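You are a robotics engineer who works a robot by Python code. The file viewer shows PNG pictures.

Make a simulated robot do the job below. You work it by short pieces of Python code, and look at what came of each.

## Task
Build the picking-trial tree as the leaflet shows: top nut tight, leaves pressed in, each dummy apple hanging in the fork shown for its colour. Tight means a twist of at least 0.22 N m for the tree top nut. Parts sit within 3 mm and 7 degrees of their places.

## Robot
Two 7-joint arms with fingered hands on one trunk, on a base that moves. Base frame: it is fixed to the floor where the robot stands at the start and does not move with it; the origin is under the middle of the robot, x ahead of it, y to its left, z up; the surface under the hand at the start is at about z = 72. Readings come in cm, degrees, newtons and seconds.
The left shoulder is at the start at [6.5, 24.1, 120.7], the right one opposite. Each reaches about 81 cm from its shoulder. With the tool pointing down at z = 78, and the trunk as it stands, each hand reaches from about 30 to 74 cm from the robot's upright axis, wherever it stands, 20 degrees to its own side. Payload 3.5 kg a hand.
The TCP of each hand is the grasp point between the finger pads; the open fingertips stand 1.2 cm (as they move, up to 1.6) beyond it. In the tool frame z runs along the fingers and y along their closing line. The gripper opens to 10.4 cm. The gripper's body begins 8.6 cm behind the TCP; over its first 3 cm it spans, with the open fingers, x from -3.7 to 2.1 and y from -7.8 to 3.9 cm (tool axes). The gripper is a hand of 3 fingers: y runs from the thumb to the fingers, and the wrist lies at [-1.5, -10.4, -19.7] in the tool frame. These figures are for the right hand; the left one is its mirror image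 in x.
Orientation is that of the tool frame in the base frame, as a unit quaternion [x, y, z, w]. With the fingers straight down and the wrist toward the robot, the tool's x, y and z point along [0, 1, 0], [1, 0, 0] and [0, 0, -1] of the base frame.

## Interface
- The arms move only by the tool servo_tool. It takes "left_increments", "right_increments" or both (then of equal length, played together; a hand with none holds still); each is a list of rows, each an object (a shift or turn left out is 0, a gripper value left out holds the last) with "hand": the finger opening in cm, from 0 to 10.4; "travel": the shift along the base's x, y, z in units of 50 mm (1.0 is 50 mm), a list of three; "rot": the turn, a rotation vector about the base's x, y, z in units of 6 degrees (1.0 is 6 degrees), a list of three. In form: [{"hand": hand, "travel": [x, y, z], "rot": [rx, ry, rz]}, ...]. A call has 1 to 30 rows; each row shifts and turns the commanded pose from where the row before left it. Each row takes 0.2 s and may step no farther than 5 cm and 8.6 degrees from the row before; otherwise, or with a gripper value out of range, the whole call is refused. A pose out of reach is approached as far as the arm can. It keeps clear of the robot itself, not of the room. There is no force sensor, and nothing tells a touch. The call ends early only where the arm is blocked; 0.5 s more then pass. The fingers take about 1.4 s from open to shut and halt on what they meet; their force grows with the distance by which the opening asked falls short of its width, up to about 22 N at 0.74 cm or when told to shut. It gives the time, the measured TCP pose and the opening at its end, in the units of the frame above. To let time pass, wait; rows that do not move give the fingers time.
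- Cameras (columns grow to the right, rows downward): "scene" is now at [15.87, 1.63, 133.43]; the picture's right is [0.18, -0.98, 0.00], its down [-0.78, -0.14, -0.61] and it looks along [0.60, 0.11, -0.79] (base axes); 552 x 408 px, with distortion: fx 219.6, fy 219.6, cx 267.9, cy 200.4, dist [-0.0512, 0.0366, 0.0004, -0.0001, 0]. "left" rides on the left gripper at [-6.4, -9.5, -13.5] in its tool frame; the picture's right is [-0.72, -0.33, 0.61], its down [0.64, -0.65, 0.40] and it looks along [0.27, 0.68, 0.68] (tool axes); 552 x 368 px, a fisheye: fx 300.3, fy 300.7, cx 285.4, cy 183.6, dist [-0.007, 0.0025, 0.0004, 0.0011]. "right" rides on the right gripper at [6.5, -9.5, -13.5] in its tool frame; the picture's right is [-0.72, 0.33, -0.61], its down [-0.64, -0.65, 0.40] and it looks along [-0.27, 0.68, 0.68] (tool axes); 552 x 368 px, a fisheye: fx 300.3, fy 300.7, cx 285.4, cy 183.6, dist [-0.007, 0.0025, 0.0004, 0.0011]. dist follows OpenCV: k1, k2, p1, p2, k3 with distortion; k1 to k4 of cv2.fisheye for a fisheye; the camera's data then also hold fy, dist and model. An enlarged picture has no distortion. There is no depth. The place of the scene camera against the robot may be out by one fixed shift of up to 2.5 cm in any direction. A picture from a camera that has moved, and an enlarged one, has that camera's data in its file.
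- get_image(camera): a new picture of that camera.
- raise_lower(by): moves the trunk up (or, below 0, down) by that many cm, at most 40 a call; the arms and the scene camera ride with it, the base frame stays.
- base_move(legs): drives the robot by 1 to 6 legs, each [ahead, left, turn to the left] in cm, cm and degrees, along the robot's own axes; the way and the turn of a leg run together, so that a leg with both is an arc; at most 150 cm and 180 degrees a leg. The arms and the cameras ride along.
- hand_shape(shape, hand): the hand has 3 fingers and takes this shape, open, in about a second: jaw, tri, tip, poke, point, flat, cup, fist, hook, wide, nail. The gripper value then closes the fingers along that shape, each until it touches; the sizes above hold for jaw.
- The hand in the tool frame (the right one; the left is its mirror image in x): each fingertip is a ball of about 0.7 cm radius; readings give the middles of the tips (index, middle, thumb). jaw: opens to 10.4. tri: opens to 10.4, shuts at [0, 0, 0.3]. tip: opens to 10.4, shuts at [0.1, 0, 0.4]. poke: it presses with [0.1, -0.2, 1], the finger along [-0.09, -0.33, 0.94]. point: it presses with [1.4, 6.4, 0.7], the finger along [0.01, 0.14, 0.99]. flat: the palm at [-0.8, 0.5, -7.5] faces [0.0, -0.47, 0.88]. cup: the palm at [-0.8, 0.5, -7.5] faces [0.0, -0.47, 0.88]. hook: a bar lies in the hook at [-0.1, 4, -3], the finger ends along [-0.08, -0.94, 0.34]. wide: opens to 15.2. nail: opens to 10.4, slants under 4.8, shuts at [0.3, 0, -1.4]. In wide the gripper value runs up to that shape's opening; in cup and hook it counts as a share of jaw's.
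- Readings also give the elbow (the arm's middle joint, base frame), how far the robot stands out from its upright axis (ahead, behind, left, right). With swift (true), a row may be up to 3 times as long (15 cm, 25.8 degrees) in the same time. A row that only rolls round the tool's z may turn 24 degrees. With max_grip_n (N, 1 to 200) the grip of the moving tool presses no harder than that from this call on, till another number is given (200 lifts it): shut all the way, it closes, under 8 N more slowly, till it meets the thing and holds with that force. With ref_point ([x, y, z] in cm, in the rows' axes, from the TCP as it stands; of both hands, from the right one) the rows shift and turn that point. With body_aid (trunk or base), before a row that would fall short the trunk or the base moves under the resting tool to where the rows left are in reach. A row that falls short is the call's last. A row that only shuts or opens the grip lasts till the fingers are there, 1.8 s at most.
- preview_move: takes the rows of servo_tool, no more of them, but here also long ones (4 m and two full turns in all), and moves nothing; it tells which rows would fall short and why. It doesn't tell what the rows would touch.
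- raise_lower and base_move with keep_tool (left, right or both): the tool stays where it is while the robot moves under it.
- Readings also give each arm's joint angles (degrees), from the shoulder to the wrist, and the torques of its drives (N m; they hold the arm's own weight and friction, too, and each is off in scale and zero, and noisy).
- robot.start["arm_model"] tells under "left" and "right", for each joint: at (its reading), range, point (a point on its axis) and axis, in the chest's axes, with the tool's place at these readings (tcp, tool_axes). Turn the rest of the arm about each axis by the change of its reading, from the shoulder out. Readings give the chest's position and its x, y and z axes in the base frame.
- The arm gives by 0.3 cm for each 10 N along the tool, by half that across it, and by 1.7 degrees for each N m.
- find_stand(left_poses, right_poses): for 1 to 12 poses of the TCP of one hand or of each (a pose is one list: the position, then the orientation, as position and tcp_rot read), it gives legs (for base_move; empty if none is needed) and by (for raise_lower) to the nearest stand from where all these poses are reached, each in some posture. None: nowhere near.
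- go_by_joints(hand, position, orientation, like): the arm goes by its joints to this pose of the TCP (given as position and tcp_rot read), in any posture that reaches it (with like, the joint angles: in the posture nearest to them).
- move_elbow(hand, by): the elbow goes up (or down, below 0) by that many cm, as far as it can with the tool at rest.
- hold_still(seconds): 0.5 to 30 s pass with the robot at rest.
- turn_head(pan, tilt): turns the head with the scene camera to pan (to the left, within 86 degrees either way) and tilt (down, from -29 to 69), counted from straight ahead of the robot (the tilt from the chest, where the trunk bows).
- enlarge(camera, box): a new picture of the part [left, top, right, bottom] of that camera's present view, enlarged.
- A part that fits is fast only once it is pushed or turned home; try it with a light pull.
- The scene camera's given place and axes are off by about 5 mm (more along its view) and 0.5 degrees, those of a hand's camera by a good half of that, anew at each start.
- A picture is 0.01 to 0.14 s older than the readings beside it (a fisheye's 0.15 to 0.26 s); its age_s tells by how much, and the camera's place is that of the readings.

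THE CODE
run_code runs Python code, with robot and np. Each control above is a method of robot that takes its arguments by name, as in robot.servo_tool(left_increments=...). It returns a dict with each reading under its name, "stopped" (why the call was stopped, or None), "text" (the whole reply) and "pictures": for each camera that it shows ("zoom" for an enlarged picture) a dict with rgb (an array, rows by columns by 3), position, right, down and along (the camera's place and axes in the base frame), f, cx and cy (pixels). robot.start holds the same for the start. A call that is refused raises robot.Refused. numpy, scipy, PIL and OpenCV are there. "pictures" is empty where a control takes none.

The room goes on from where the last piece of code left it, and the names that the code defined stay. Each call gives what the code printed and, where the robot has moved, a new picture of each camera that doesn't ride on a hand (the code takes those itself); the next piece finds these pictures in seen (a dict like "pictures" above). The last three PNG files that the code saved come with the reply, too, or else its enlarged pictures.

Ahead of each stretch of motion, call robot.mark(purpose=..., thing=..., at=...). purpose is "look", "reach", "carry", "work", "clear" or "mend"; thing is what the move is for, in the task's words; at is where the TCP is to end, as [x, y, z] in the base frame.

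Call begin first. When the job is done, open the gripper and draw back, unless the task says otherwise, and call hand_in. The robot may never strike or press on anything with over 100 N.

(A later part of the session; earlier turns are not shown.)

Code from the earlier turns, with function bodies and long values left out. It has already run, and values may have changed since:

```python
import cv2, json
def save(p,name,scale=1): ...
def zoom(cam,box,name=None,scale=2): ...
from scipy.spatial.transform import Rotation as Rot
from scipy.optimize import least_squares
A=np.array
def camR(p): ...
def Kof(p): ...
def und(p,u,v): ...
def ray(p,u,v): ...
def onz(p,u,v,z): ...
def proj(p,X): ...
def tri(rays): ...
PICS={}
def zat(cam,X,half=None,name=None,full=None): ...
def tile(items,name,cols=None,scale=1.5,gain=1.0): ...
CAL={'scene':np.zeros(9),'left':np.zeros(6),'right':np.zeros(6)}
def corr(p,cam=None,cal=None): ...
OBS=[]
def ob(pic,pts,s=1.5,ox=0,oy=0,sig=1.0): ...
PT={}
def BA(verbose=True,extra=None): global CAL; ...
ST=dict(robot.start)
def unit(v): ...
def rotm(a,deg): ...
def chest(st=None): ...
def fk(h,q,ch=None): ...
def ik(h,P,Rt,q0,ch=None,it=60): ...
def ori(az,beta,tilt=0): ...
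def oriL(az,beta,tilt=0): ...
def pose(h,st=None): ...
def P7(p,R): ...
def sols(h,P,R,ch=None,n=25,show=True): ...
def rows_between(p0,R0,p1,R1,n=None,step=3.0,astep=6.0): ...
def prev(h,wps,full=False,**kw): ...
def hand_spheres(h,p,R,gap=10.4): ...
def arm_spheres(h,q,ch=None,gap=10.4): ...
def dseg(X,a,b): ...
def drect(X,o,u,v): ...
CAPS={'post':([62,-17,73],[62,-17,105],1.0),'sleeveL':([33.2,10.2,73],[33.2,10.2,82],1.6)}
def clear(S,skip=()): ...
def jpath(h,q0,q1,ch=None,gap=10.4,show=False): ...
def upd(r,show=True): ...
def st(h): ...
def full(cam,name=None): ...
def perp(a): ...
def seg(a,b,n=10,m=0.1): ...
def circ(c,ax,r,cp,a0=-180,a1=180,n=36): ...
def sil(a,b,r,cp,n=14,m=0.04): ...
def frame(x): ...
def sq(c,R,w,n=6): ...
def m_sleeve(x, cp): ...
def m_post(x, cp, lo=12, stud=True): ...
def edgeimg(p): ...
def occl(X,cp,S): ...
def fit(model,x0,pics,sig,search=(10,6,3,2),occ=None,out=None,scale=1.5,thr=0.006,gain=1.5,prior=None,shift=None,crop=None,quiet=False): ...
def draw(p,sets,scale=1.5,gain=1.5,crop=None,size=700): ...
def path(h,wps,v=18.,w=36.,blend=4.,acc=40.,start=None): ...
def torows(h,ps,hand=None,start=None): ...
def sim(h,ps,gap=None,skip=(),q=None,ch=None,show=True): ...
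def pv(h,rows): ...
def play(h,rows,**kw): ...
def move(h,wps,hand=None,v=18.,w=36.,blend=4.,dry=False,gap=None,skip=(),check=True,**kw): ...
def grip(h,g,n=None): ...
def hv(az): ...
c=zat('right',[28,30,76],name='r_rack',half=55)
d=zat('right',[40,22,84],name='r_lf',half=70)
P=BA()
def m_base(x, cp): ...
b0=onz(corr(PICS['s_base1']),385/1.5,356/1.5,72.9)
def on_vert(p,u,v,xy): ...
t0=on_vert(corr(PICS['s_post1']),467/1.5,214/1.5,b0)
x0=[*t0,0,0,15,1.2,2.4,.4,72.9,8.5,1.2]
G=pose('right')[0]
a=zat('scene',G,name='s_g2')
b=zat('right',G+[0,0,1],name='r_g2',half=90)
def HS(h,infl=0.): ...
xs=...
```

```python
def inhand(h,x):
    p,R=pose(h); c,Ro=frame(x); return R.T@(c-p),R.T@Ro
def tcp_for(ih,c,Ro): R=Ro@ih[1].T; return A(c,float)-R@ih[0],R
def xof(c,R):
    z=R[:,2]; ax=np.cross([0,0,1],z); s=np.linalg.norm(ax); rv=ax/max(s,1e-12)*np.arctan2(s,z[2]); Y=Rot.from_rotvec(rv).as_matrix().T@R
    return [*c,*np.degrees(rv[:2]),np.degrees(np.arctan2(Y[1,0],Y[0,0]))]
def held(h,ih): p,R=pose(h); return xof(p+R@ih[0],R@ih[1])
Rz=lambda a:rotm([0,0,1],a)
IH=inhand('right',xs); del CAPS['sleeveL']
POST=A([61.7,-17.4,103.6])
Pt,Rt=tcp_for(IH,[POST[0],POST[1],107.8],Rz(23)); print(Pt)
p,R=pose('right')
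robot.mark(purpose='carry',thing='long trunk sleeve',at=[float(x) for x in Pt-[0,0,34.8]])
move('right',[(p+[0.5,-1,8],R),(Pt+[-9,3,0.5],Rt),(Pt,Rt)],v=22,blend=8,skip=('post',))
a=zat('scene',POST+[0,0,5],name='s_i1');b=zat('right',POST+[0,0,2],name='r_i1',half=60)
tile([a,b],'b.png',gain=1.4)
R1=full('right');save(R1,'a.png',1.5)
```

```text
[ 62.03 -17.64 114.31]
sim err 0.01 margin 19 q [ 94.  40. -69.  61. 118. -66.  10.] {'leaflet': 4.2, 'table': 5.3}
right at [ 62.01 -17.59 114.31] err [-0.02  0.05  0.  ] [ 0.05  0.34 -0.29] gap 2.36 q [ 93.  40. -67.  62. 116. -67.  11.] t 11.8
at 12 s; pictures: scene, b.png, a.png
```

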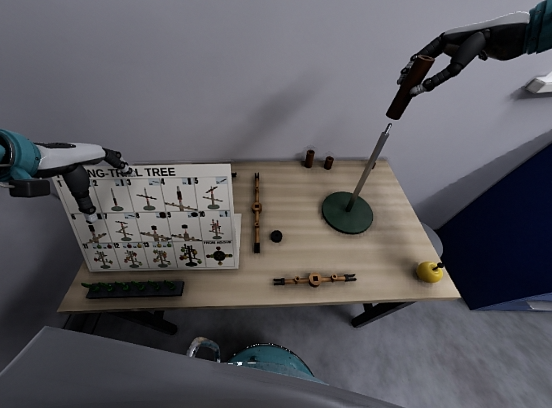

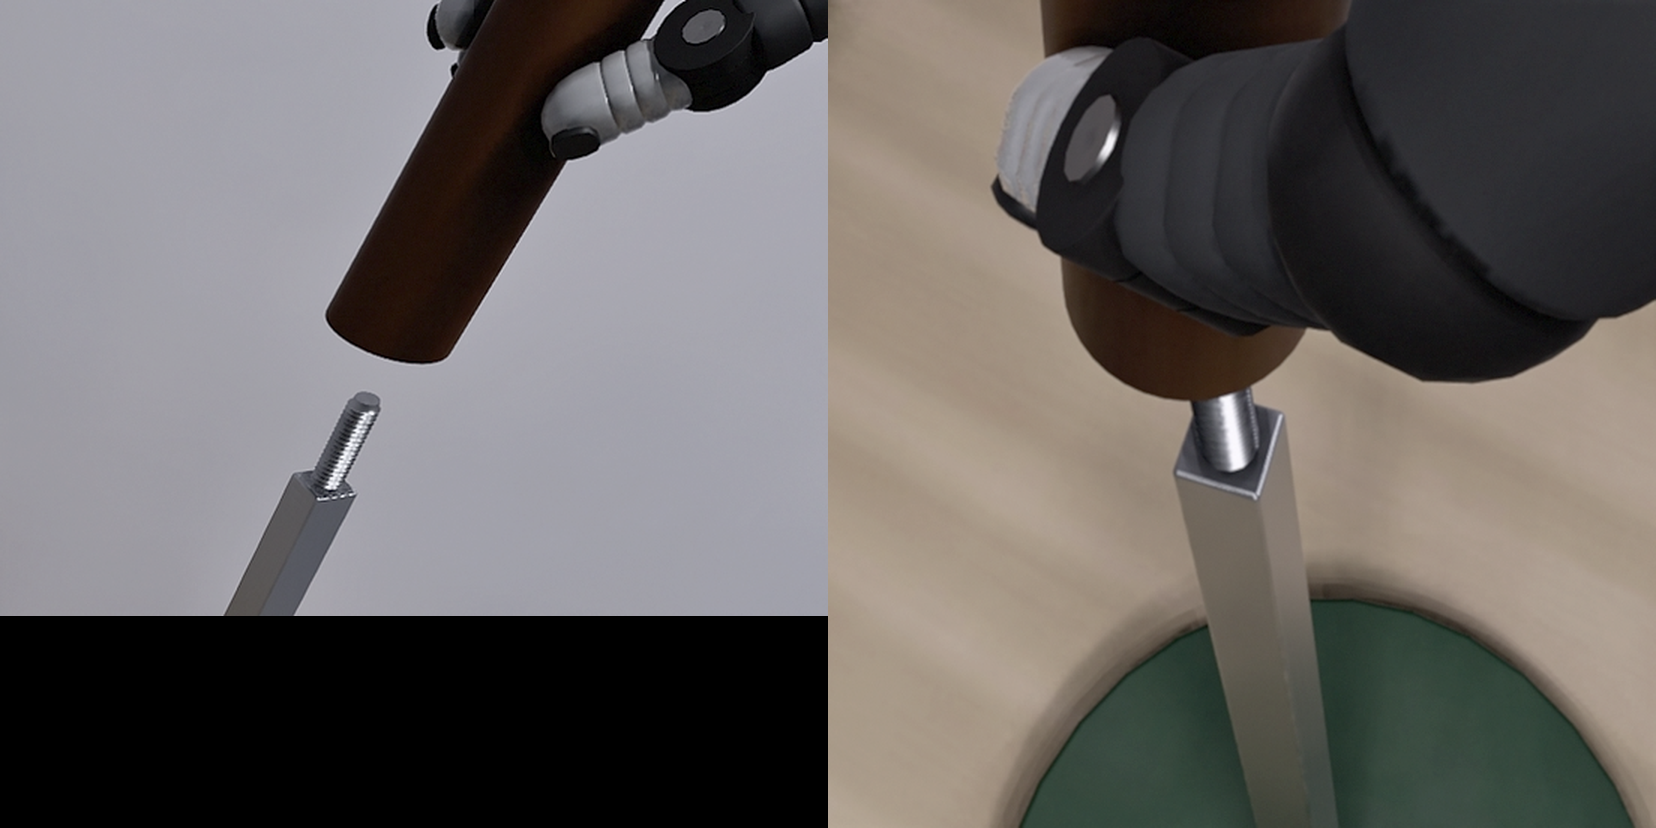

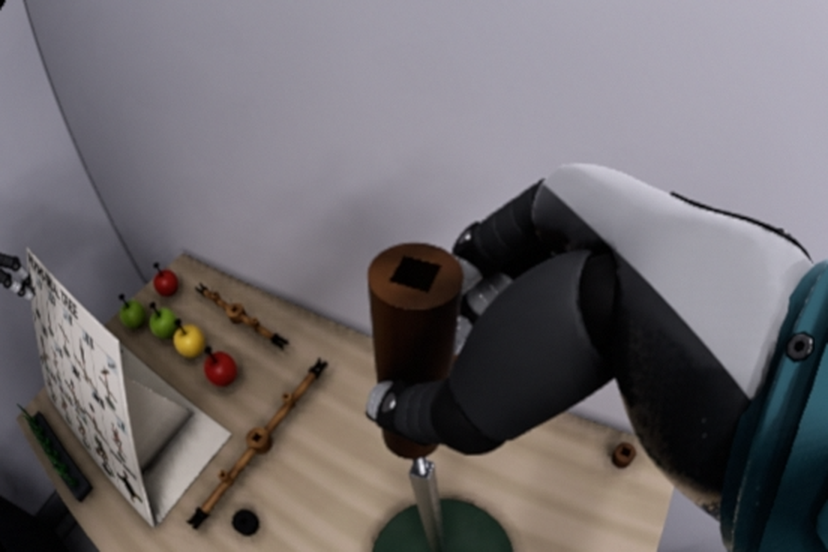

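```python
c=zat('right',[53,11,73],name='r3_hub',half=50);d=zat('right',[63,40,75],name='r3_app',half=62)
tile([c,d],'a.png',gain=1.4)
e=zat('right',[85,-27,73],name='r3_tiny');f=zat('right',[61.7,-17.4,115],name='r3_top',half=75)
tile([e,f],'b.png',gain=1.4)
g=zat('scene',[61.7,-17.4,113],name='s_i1b',half=55);tile([g],'c.png',gain=1.4)
```

```text
at 12 s; pictures: a.png, b.png, c.png
```

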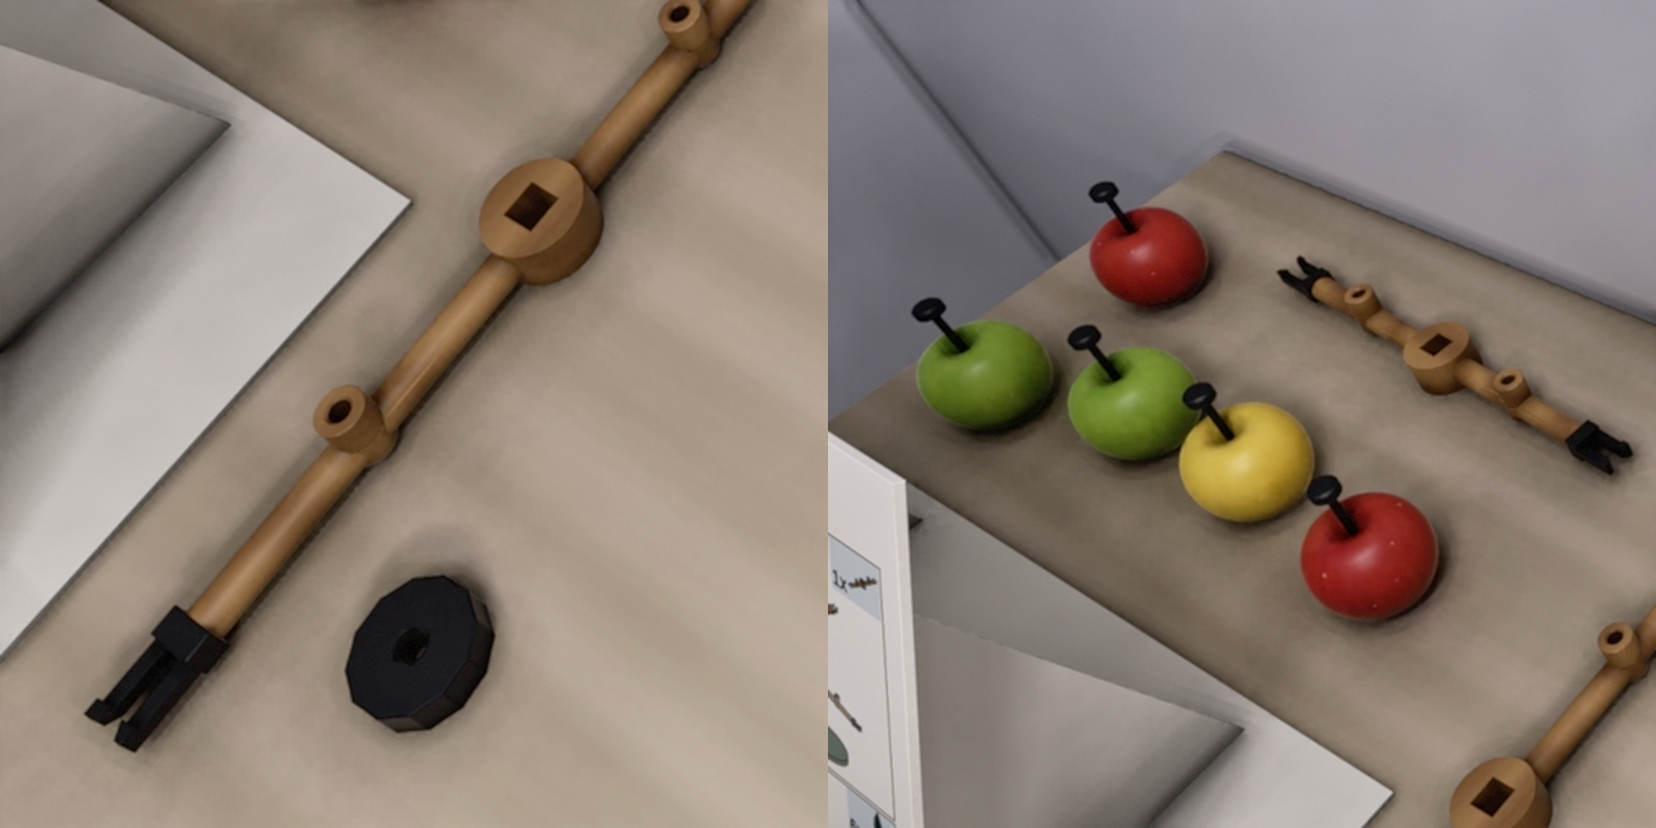

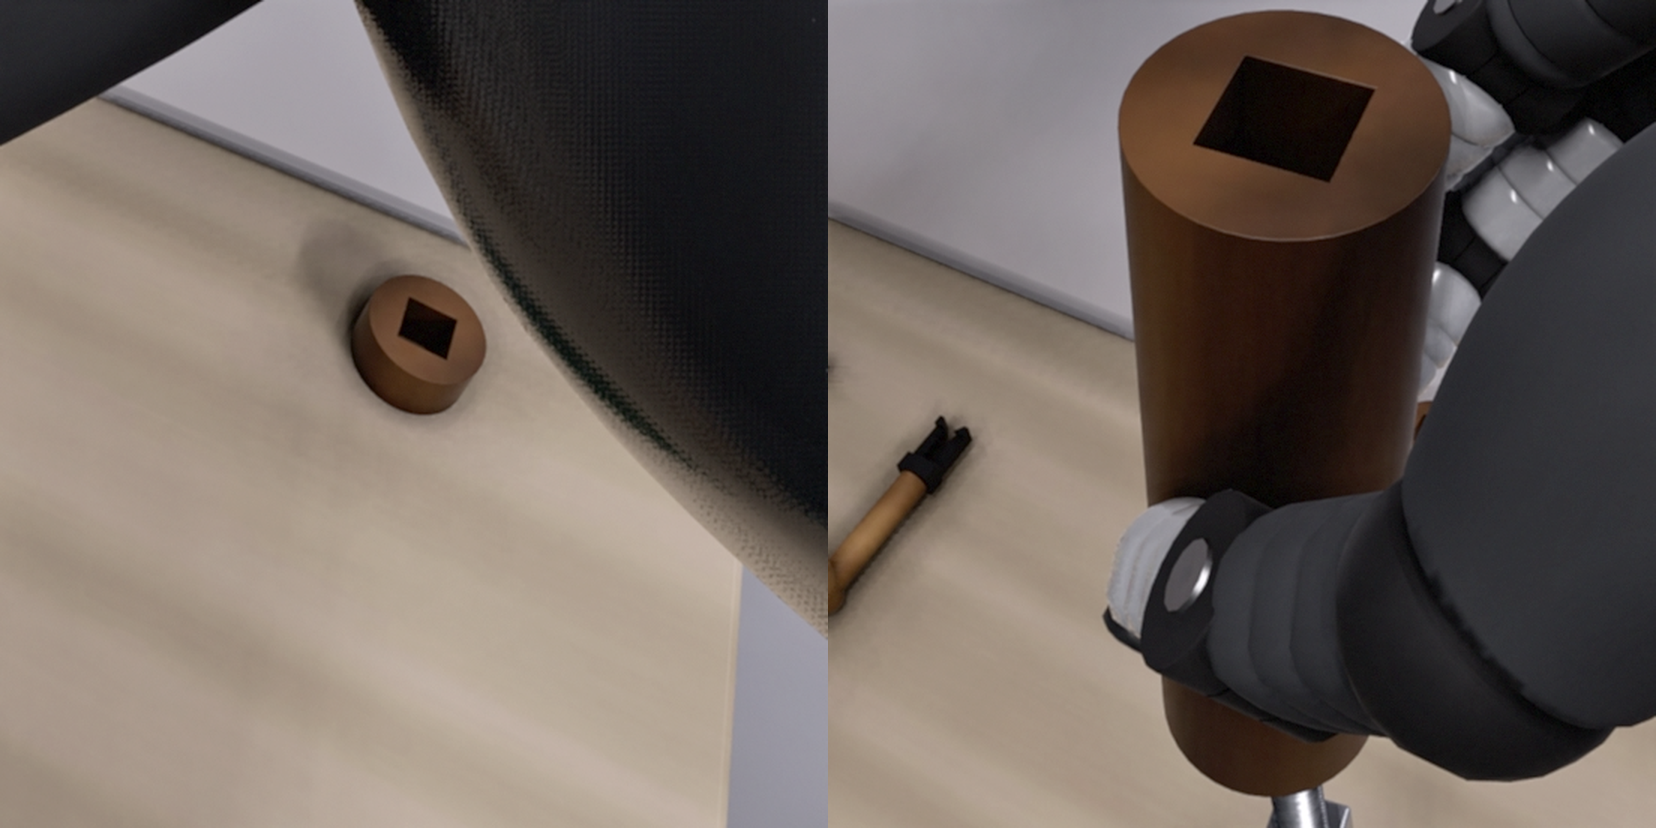

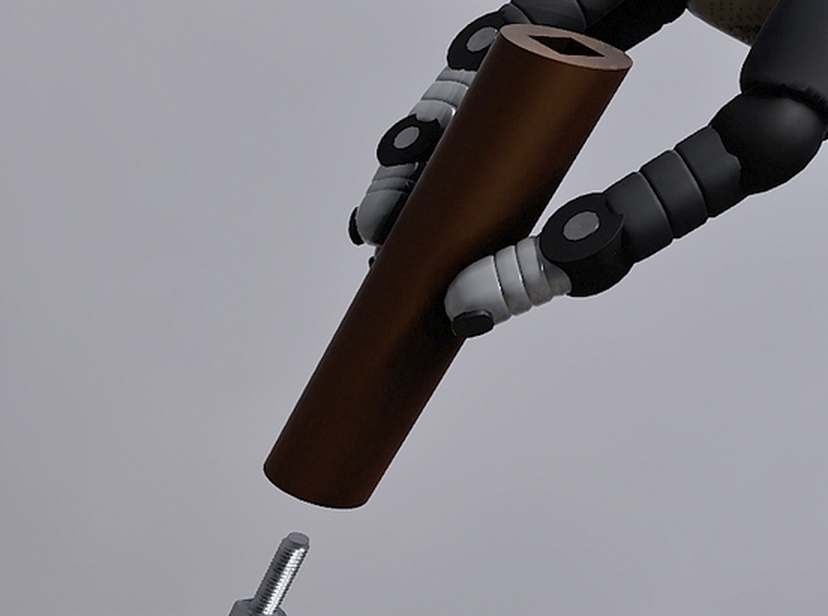

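```python
ob('r3_hub',dict(hTL=(534,184),hTR=(558,203),hBR=(529,230),hBL=(504,211),sock=(339,411),sock2=(680,14),nut=(413,646),foot=(412,202),fkL=(176,605),fkR=(213,637)))
ob('r3_app',dict(lfTR=(896,482),g5=(880,568)),ox=828,sig=1.5)
ob('s_i1',dict(p158=(316,500),p248=(357,493)));ob('r_i1',dict(p158=(1174,472),p248=(1258,500)),ox=828)
ob('s_i1b',dict(t68=(528,37),t338=(570,37),t248=(604,55),t158=(563,55)));ob('r3_top',dict(t68=(1245,56),t338=(1376,89),t248=(1330,182),t158=(1193,144)),ox=828)
from scipy.sparse import lil_matrix
def vkey(p): return (p['cam'],)+tuple(np.round(np.r_[p['position'],A(p['along'])*100,A(p['right'])*100],1))
VIEW={}
def BA(verbose=True,vs=(0.08,0.04),extra=None):
    global CAL
    names=sorted({o[1] for o in OBS if len({vkey(PICS[q[0]]) for q in OBS if q[1]==o[1]})>1})
    obs=[o for o in OBS if o[1] in names]; pics=sorted({o[0] for o in obs}); vk=sorted({vkey(PICS[k]) for k in pics}); nv=len(vk)
    vi={k:vk.index(vkey(PICS[k])) for k in pics}
    X0=[tri([ray(corr(PICS[o[0]]),o[2],o[3]) for o in obs if o[1]==n])[0] for n in names]
    sg=np.r_[[.4]*3,.4,.4,.7,1.2,1.2,1.2,[.25]*3,[.22]*3,[.25]*3,[.22]*3,np.tile([vs[0]]*3+[vs[1]]*3,nv)]; n0=len(sg)
    by={k:[o for o in obs if o[0]==k] for k in pics}; idx={k:[names.index(o[1]) for o in by[k]] for k in pics}
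    def unpack(x): return {'scene':x[:9],'left':x[9:15],'right':x[15:21]},x[21:n0].reshape(-1,6),x[n0:].reshape(-1,3)
    def f(x,det=False):
        cal,V,P=unpack(x); r=[]
        for k in pics:
            cam=PICS[k]['cam']; cc=cal[cam].copy(); cc[:6]+=V[vi[k]]; c=corr(PICS[k],cal={cam:cc})
            e=proj(c,P[idx[k]])-A([o[2:4] for o in by[k]]); r.append(e if det else e/A([o[4] for o in by[k]])[:,None])
        r=np.vstack(r)
        if det: return r
        r=r.ravel(); r=np.sign(r)*np.sqrt(2*4*(np.sqrt(1+r*r/4)-1))
        return np.r_[r,x[:n0]/sg,extra(dict(zip(names,P))) if extra else []]
    s=least_squares(f,np.r_[CAL['scene'],CAL['left'],CAL['right'],np.zeros(6*nv),np.ravel(X0)],max_nfev=15)
    CAL,V,P=unpack(s.x); P=dict(zip(names,P)); PT.update(P); VIEW.update(zip(vk,V))
    sd=np.sqrt(np.diag(np.linalg.inv(s.jac.T@s.jac)))
    if verbose:
        for k,(i,j) in dict(scene=(0,9),left=(9,15),right=(15,21)).items(): print(k,CAL[k],'+-',sd[i:j])
        e=f(s.x,True); print('rms',np.sqrt((e**2).mean()),'view rms',np.sqrt((V**2).mean(0)).round(3))
        for o,ee in zip([o for k in pics for o in by[k]],e):
            if np.hypot(*ee)>2.5: print('  big',o[0],o[1],ee)
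    return P
P=BA()
for k in('slTL','slTR','slBR','slBL','foot','sock','nut','slM','slS','hTL','hTR','hBR','hBL','p158','p248','t68','t338','t248','t158'): print(k,P[k])
pc_=(P['p158']+P['p248'])/2+0.6*hv(23)
xp_=fit(m_post,[*pc_,0,0,23,1.2,2.5,.39],['s_i1','r_i1'],[1,1,1,0,0,3,.05,.2,.03],search=(8,5,3,2),out='a.png',crop=True)
tc=(P['t68']+P['t338']+P['t248']+P['t158'])/4
xs=fit(m_sleeve,[tc[0],tc[1],tc[2]-11.1,0,0,23,11.1,1.5,1.28],['s_i1b','r3_top'],[1,1,1,2,2,5,.1,.02,.03],out='b.png',crop=True,occ=HS('right',-.2),search=(14,8,5,3,2))
print(held('right',IH))
```

```text
scene [ 0.19  0.21 -0.08 -0.07  0.1  -0.23 -1.24  0.44 -0.04] +- [0.14 0.16 0.11 0.38 0.38 0.61 0.5  0.41 0.54]
left [-0.2  -0.06  0.21 -0.26  0.26 -0.09] +- [0.16 0.16 0.15 0.14 0.14 0.13]
right [-0.24 -0.5   0.13  0.05 -0.03  0.11] +- [0.12 0.12 0.1  0.1  0.15 0.1 ]
rms 0.5066880053856967 view rms [0.02 0.03 0.02 0.01 0.01 0.01]
slTL [33.43 11.23 82.82]
slTR [33.85 10.01 82.82]
slBR [32.65  9.58 82.81]
slBL [32.22 10.8  82.79]
foot [54.67 18.27 71.94]
sock [49.78 11.74 74.68]
nut [47.79  5.05 73.15]
slM [82.77 -2.69 78.64]
slS [ 83.43 -10.56  76.1 ]
hTL [57.71 14.07 73.81]
hTR [57.88 12.8  73.94]
hBR [56.67 12.5  74.09]
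hBL [56.47 13.79 73.97]
p158 [ 60.74 -16.87 103.89]
p248 [ 61.16 -17.96 103.92]
t68 [ 62.52 -17.12 119.1 ]
t338 [ 63.01 -18.29 118.96]
t248 [ 61.83 -18.74 118.99]
t158 [ 61.35 -17.59 119.14]
fit [61.483, -17.232, 104.252, 0.0, 0.0, 23.817, 1.169, 2.105, 0.393]
  sd [0.004, 0.004, 0.017, 0.0, 0.0, 0.45, 0.005, 0.02, 0.005] inl ['48/56', '82/84'] shift 
fit [61.607, -16.952, 108.112, 5.191, 3.018, 21.09, 11.011, 1.489, 1.268]
  sd [0.006, 0.006, 0.009, 0.034, 0.035, 0.472, 0.009, 0.002, 0.005] inl ['101/104', '86/90'] shift 
[np.float64(61.643681164235346), np.float64(-17.34005121680389), np.float64(107.80515238864395), np.float64(0.04608158418777964), np.float64(0.3443255529134456), np.float64(22.7107224538623)]
at 12 s; pictures: a.png, b.png
```

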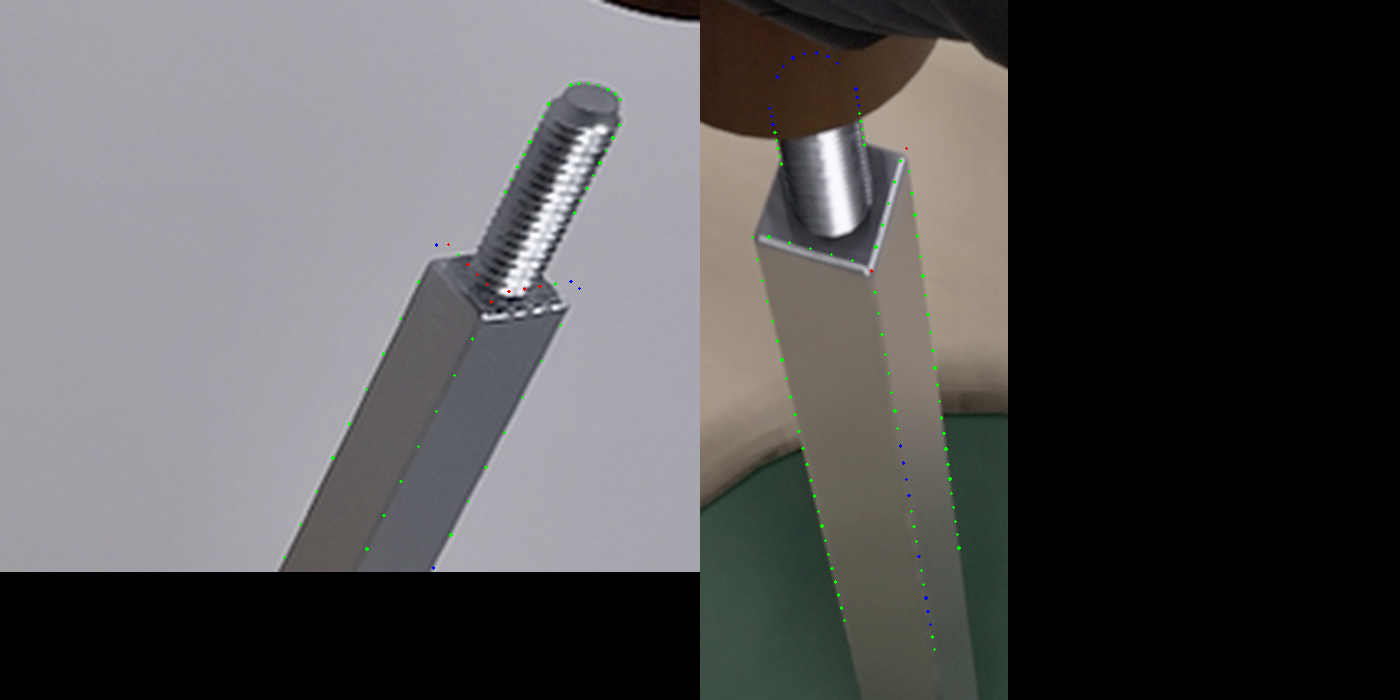

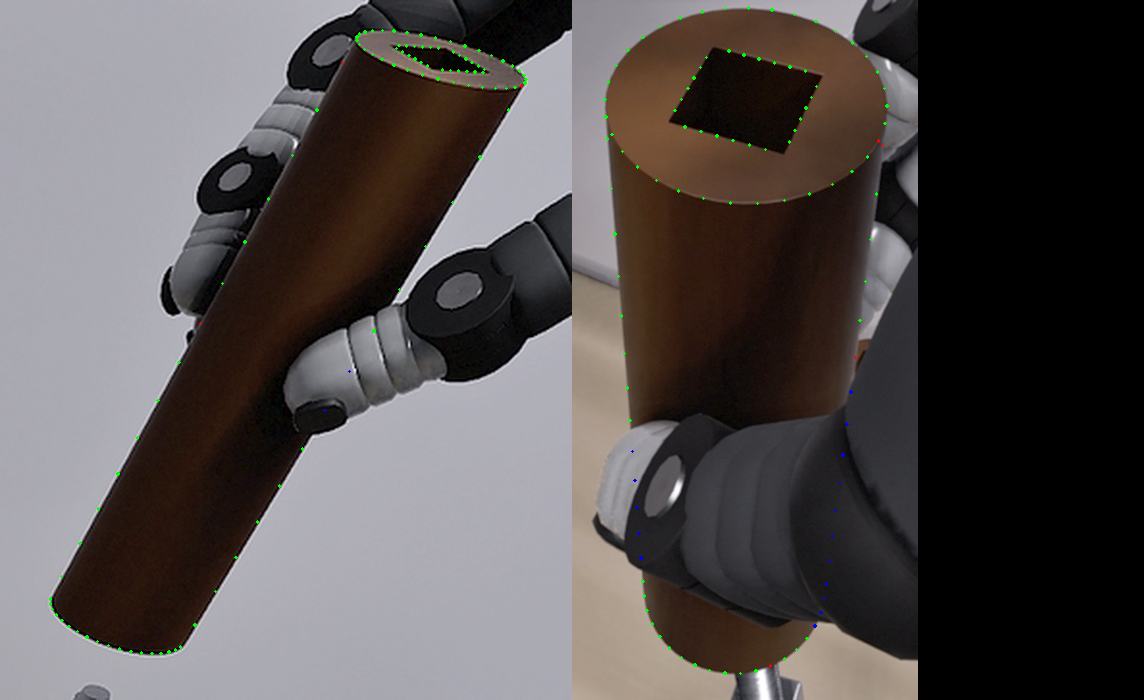

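```python
def fmt(x): return np.round(A(x,float),2).tolist()
xp_=fit(m_post,[61.48,-17.23,103.9,0,0,23,1.18,2.45,.39],['s_i1','r_i1'],[1,1,.01,0,0,3,.05,.2,.03],search=(3,2),shift=[.01,3])
XP=xp_.copy(); XP[:2]=[61.48,-17.23]; XP[5]=23.0
IH=inhand('right',xs)
Pt,Rt=tcp_for(IH,[XP[0],XP[1],106.9],Rz(XP[5])); print(Pt)
move('right',[(Pt,Rt)],v=5,w=12,skip=('post',))
def meas_sleeve(h,L,tag,out='a.png',post=True,lo=6,search=(8,5,3,2)):
    x=held(h,IH); c=A(x[:3])
    zat('scene',c+[0,0,L/2-2],name='s_'+tag,half=52); zat(h,c+[0,0,L*.55],name='h_'+tag,half=85 if L>8 else 60)
    xs=fit(m_sleeve,[*x,L,1.492,1.27],['s_'+tag,'h_'+tag],[1,1,1,3,3,5,0,0,0],out=out,crop=True,occ=HS(h,-.2),search=search,shift=[2,.01])
    return xs
xs=meas_sleeve('right',11.0,'i2'); print('pred',fmt(held('right',IH)))
zat('scene',XP[:3],name='s_p');zat('right',XP[:3],name='h_p')
xq=fit(lambda x,cp:m_post(x,cp,8,False)[:3],XP,['s_p','h_p'],[1,1,0,0,0,3,0,0,0],search=(5,3,2),out='b.png',crop=True)
```

```text
fit [61.518, -17.245, 103.896, 0.0, 0.0, 23.689, 1.176, 2.438, 0.395]
  sd [0.018, 0.008, 0.009, 0.0, 0.0, 0.432, 0.005, 0.017, 0.004] inl ['53/57', '79/83'] shift [[-0.0, 0.0], [-2.1, -2.5]]
[ 61.56 -17.3  113.14]
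sim err 0.01 margin 49 q [ 93.  41. -69.  66. 112. -65.  10.] {}
right at [ 61.52 -17.28 113.27] err [-0.04  0.02  0.13] [-0.15 -0.24 -0.22] gap 2.35 q [ 93.  41. -68.  66. 112. -66.  11.] t 12.9
fit [61.475, -17.297, 106.846, 0.005, -0.123, 22.845, 11.0, 1.492, 1.27]
  sd [0.007, 0.007, 0.01, 0.036, 0.04, 0.532, 0.0, 0.0, 0.0] inl ['41/62', '84/87'] shift [[1.5, -3.1], [0.0, 0.0]]
pred [61.47, -17.23, 107.03, -0.15, -0.24, 22.78]
fit [61.497, -17.225, 103.896, 0.0, 0.0, 24.702, 1.176, 2.438, 0.395]
  sd [0.012, 0.006, 0.0, 0.0, 0.0, 0.751, 0.0, 0.0, 0.0] inl ['72/72', '2/5'] shift
at 13 s; pictures: scene, a.png, b.png
```

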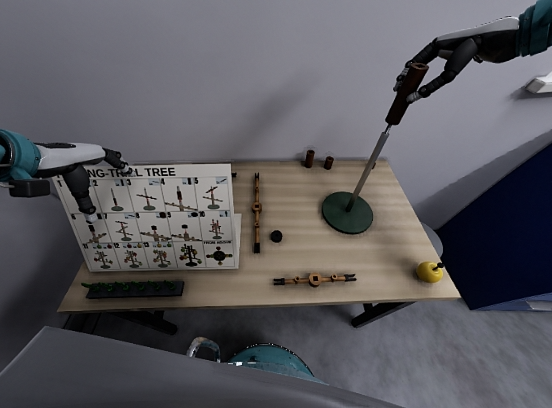

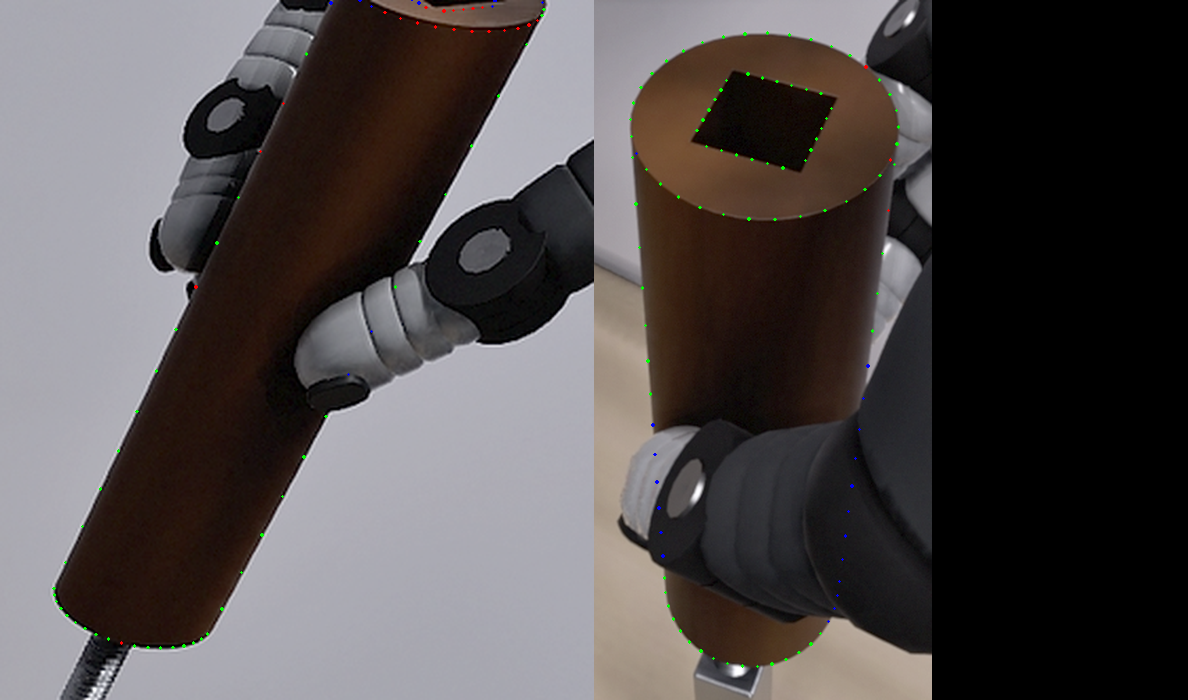

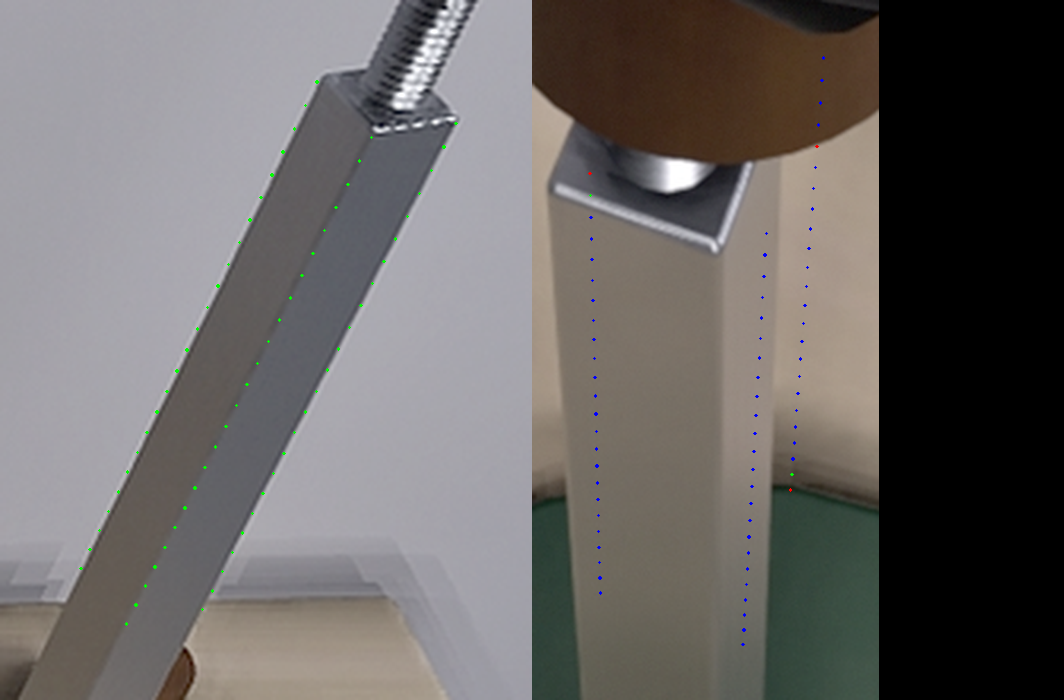

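```python
old=PICS['h_p']; new=zat('right',XP[:3],name='h_p2')
print({k:v for k,v in old.items() if k not in('rgb','_g')});print({k:v for k,v in new.items() if k not in('rgb','_g')})
r=robot.get_image(camera='right'); print(r['text'],r.keys())
U=lambda p:proj(corr(p),np.vstack(m_post(XP,corr(p)['position'],8,False)))
tile([draw(old,[(U(old),'red')]),draw(new,[(U(new),'red')])],'a.png')
```

```text
{'position': array([ 53.87, -24.08, 127.53]), 'right': array([ 0.67, -0.74,  0.05]), 'down': array([-0.49, -0.49, -0.72]), 'along': array([ 0.56,  0.46, -0.69]), 'f': 1627.8, 'cx': 346.0, 'cy': -423.5, 'age_s': 0.221, 'cam': 'right'}
{'position': array([ 53.87, -24.08, 127.53]), 'right': array([ 0.67, -0.74,  0.05]), 'down': array([-0.49, -0.49, -0.72]), 'along': array([ 0.56,  0.46, -0.69]), 'f': 1627.8, 'cx': 346.0, 'cy': -423.5, 'age_s': 0.221, 'cam': 'right'}
taken dict_keys(['stopped', 'text', 'taken', 'pictures'])
at 13 s; pictures: a.png
```

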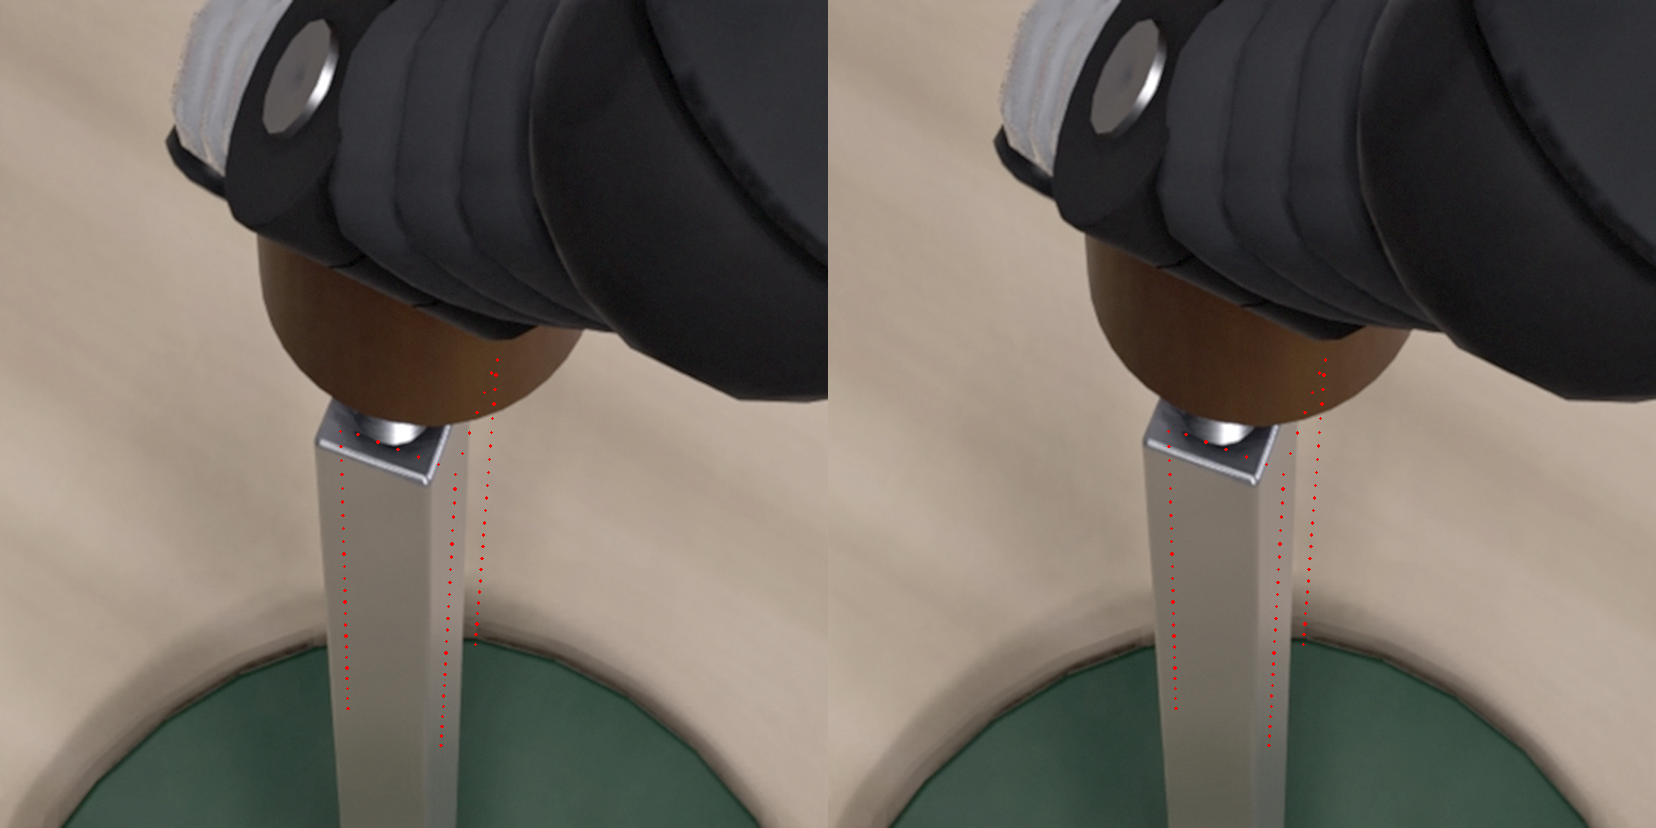

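```python
r=upd(robot.hold_still(seconds=0.5)); st('right')
new=zat('right',XP[:3],name='h_p2')
print({k:v for k,v in new.items() if k not in('rgb','_g')})
tile([draw(old,[(U(old),'red')]),draw(new,[(U(new),'red')])],'a.png')
```

```text
right p [ 61.52 -17.29 113.27] z [-0.23  0.57 -0.79] y [0.92 0.39 0.01] gap 2.35 q [ 93.  41. -68.  66. 112. -66.  11.] elbow [ 31. -42. 120.] t 13.4
{'position': array([ 53.89, -24.09, 127.53]), 'right': array([ 0.67, -0.74,  0.05]), 'down': array([-0.49, -0.49, -0.72]), 'along': array([ 0.56,  0.46, -0.69]), 'f': 1627.8, 'cx': 345.2, 'cy': -423.9, 'age_s': 0.231, 'cam': 'right'}
at 13 s; pictures: scene, a.png
```

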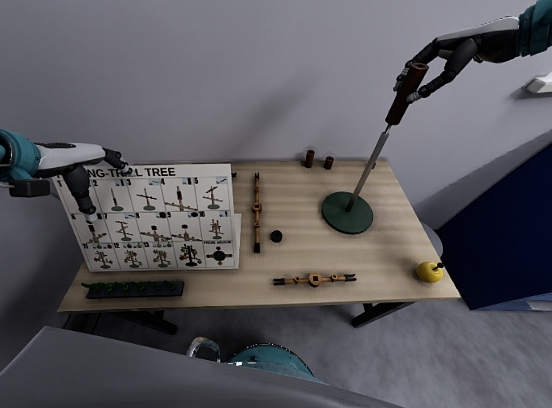

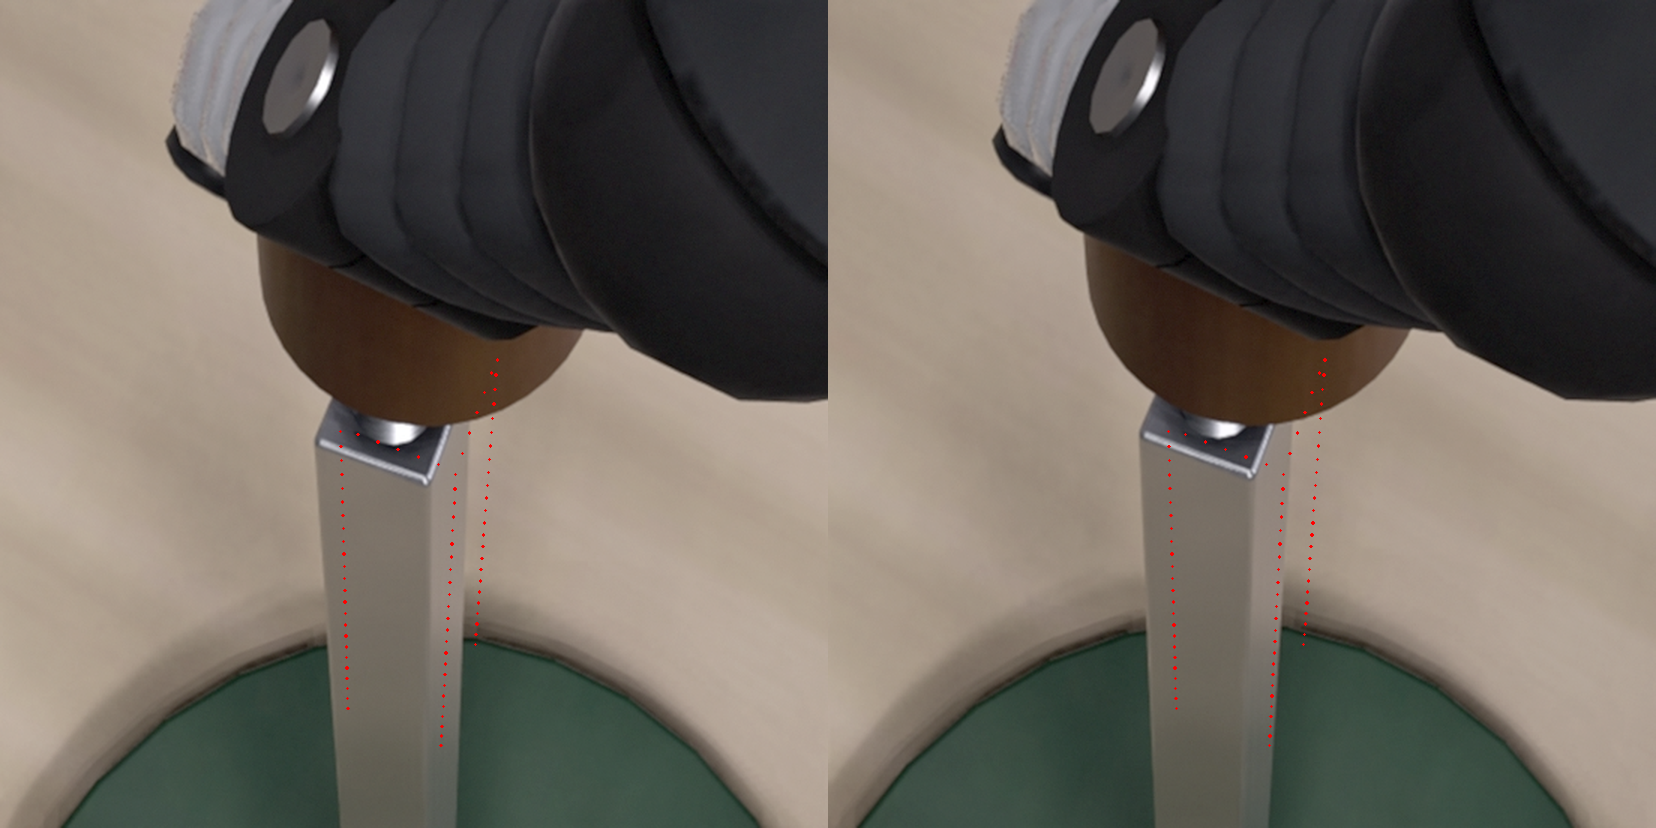

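```python
for k,p in PICS.items():
    if p['cam']=='right' and k not in('r_slL','r_hub','r_top','h_p2'): p['stale']=True
def rematch(old,new,names=None,hw=14,rad=30,minc=.85):
    po,pn=corr(PICS[old]),corr(PICS[new]); go=np.asarray(po['rgb'],np.float32); gn=np.asarray(pn['rgb'],np.float32); n=0
    for o in [o for o in OBS if o[0]==old and (names is None or o[1] in names) and o[1] in PT]:
        z=PT[o[1]][2]; X=onz(po,o[2],o[3],z); u=proj(pn,X)[0]
        if not(hw+rad<u[0]<gn.shape[1]-hw-rad and hw+rad<u[1]<gn.shape[0]-hw-rad): continue
        src=A([proj(po,onz(pn,u[0]+a,u[1]+b,z))[0] for a,b in((0,0),(5,0),(0,5))]); J=(src[1:]-src[0]).T/5
        g=np.mgrid[-hw:hw+1,-hw:hw+1][::-1].reshape(2,-1); Q=(J@g).T+A(o[2:4])
        T=cv2.remap(go,Q[:,0].reshape(2*hw+1,-1).astype(np.float32),Q[:,1].reshape(2*hw+1,-1).astype(np.float32),cv2.INTER_LINEAR)
        x0,y0=int(u[0])-hw-rad,int(u[1])-hw-rad; Wd=gn[y0:y0+2*(hw+rad)+1,x0:x0+2*(hw+rad)+1]
        m=cv2.matchTemplate(Wd,T,cv2.TM_CCOEFF_NORMED); j,i=np.unravel_index(m.argmax(),m.shape)
        if m.max()<minc or not(0<i<2*rad and 0<j<2*rad): print('  no',o[1],round(float(m.max()),2)); continue
        di=.5*(m[j,i-1]-m[j,i+1])/(m[j,i-1]-2*m[j,i]+m[j,i+1]); dj=.5*(m[j-1,i]-m[j+1,i])/(m[j-1,i]-2*m[j,i]+m[j+1,i])
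        OBS.append((new,o[1],x0+hw+i+di,y0+hw+j+dj,1.0)); n+=1
        print('  ',o[1],round(float(m.max()),2),(A(OBS[-1][2:4])-u).round(1),end='')
    print()
zat('right',[53,11,73],name='r4_hub',half=60);zat('right',[50,17,97],name='r4_lf',half=50);zat('right',[61.7,-17.4,114],name='r4_top',half=85);zat('scene',[61.5,-17.3,113],name='s4_top',half=58)
rematch('r3_hub','r4_hub');rematch('r3_app','r4_lf');rematch('r_i1','h_p2',rad=35)
import inspect
def BA(verbose=True,extra=None):
    global CAL
    names=sorted({o[1] for o in OBS if len({vkey(PICS[q[0]]) for q in OBS if q[1]==o[1]})>1})
    obs=[o for o in OBS if o[1] in names]; pics=sorted({o[0] for o in obs}); vk=sorted({vkey(PICS[k]) for k in pics}); nv=len(vk)
    vi={k:vk.index(vkey(PICS[k])) for k in pics}; stale={vi[k] for k in pics if PICS[k].get('stale')}
    X0=[tri([ray(corr(PICS[o[0]]),o[2],o[3]) for o in obs if o[1]==n])[0] for n in names]
    sg=np.r_[[.4]*3,.4,.4,.7,1.2,1.2,1.2,[.25]*3,[.22]*3,[.25]*3,[.22]*3,np.ravel([[.4]*3+[.3]*3 if i in stale else [.05]*3+[.03]*3 for i in range(nv)])]; n0=len(sg)
    by={k:[o for o in obs if o[0]==k] for k in pics}; idx={k:[names.index(o[1]) for o in by[k]] for k in pics}
    def unpack(x): return {'scene':x[:9],'left':x[9:15],'right':x[15:21]},x[21:n0].reshape(-1,6),x[n0:].reshape(-1,3)
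    def f(x,det=False):
        cal,V,P=unpack(x); r=[]
        for k in pics:
            cam=PICS[k]['cam']; cc=cal[cam].copy(); cc[:6]+=V[vi[k]]; c=corr(PICS[k],cal={cam:cc})
            e=proj(c,P[idx[k]])-A([o[2:4] for o in by[k]]); r.append(e if det else e/A([o[4] for o in by[k]])[:,None])
        r=np.vstack(r)
        if det: return r
        r=r.ravel(); r=np.sign(r)*np.sqrt(2*4*(np.sqrt(1+r*r/4)-1))
        return np.r_[r,x[:n0]/sg,extra(dict(zip(names,P))) if extra else []]
    s=least_squares(f,np.r_[CAL['scene'],CAL['left'],CAL['right'],np.zeros(6*nv),np.ravel(X0)],max_nfev=15)
    CAL,V,P=unpack(s.x); P=dict(zip(names,P)); PT.update(P); VIEW.update(zip(vk,V))
    sd=np.sqrt(np.diag(np.linalg.inv(s.jac.T@s.jac)))
    if verbose:
        for k,(i,j) in dict(scene=(0,9),left=(9,15),right=(15,21)).items(): print(k,CAL[k],'+-',sd[i:j])
        e=f(s.x,True); print('rms',np.sqrt((e**2).mean()),'view rms',np.sqrt((V[[i for i in range(nv) if i not in stale]]**2).mean(0)).round(3))
        for o,ee in zip([o for k in pics for o in by[k]],e):
            if np.hypot(*ee)>2.5: print('  big',o[0],o[1],ee)
    return P
P=BA()
for k in('slTL','slBR','foot','sock','nut','slM','slS','hTL','hBR','p158','p248'): print(k,P[k])
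pc_=(P['p158']+P['p248'])/2+0.59*hv(23)
zat('scene',XP[:3],name='s_p')
xq=fit(lambda x,cp:m_post(x,cp,8,False),[*pc_,0,0,23,1.176,2.44,.39],['s_p','h_p2'],[1,1,.05,0,0,3,0,0,0],search=(6,3,2),out='b.png',crop=True)
x=held('right',IH)
xs=fit(m_sleeve,[*x,11,1.492,1.27],['s4_top','r4_top'],[1,1,1,3,3,5,0,0,0],out='a.png',crop=True,occ=HS('right',-.2),search=(14,8,5,3,2))
```

```text
hTL 0.99 [-6.5  2.2]   hTR 0.99 [-6.6  2.2]   hBR 0.99 [-6.6  2.2]   hBL 0.99 [-6.5  2.2]   sock 0.99 [-6.9  2.8]  no sock2 0.41
   nut 0.95 [-7.1  3. ]   foot 0.99 [-6.5  2.2]   fkL 1.0 [-7.4  3.4]   fkR 1.0 [-7.6  3.2]
   lfTR 0.98 [-10.2   3. ]   g5 0.99 [-9.6  3.6]
   p158 0.98 [-20.3   9.4]   p248 0.92 [-20.    9.4]
scene [ 0.29  0.26 -0.17 -0.07  0.11 -0.15 -1.13  0.42 -0.24] +- [0.15 0.17 0.12 0.38 0.38 0.61 0.51 0.42 0.55]
left [-0.08 -0.1   0.11 -0.1   0.14 -0.01] +- [0.18 0.16 0.15 0.15 0.16 0.15]
right [-0.17 -0.32  0.03 -0.01 -0.04  0.2 ] +- [0.13 0.13 0.13 0.13 0.15 0.13]
rms 0.49678372245796154 view rms [0.01 0.01 0.01 0.   0.01 0.  ]
slTL [33.56 11.12 82.94]
slBR [32.79  9.48 82.93]
foot [54.65 18.1  72.2 ]
sock [49.79 11.62 74.93]
nut [47.83  4.97 73.43]
slM [82.5  -2.65 78.98]
slS [ 83.15 -10.46  76.48]
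hTL [57.65 13.93 74.09]
hBR [56.63 12.38 74.39]
p158 [ 60.55 -16.75 104.02]
p248 [ 60.97 -17.83 104.04]
fit [61.281, -17.076, 104.071, 0.0, 0.0, 23.825, 1.176, 2.44, 0.39]
  sd [0.004, 0.003, 0.012, 0.0, 0.0, 0.264, 0.0, 0.0, 0.0] inl ['81/82', '61/67'] shift 
fit [61.544, -17.256, 106.931, 0.206, -0.527, 22.936, 11.0, 1.492, 1.27]
  sd [0.006, 0.006, 0.004, 0.034, 0.035, 0.673, 0.0, 0.0, 0.0] inl ['66/104', '59/90'] shift
at 13 s; pictures: b.png, a.png
```

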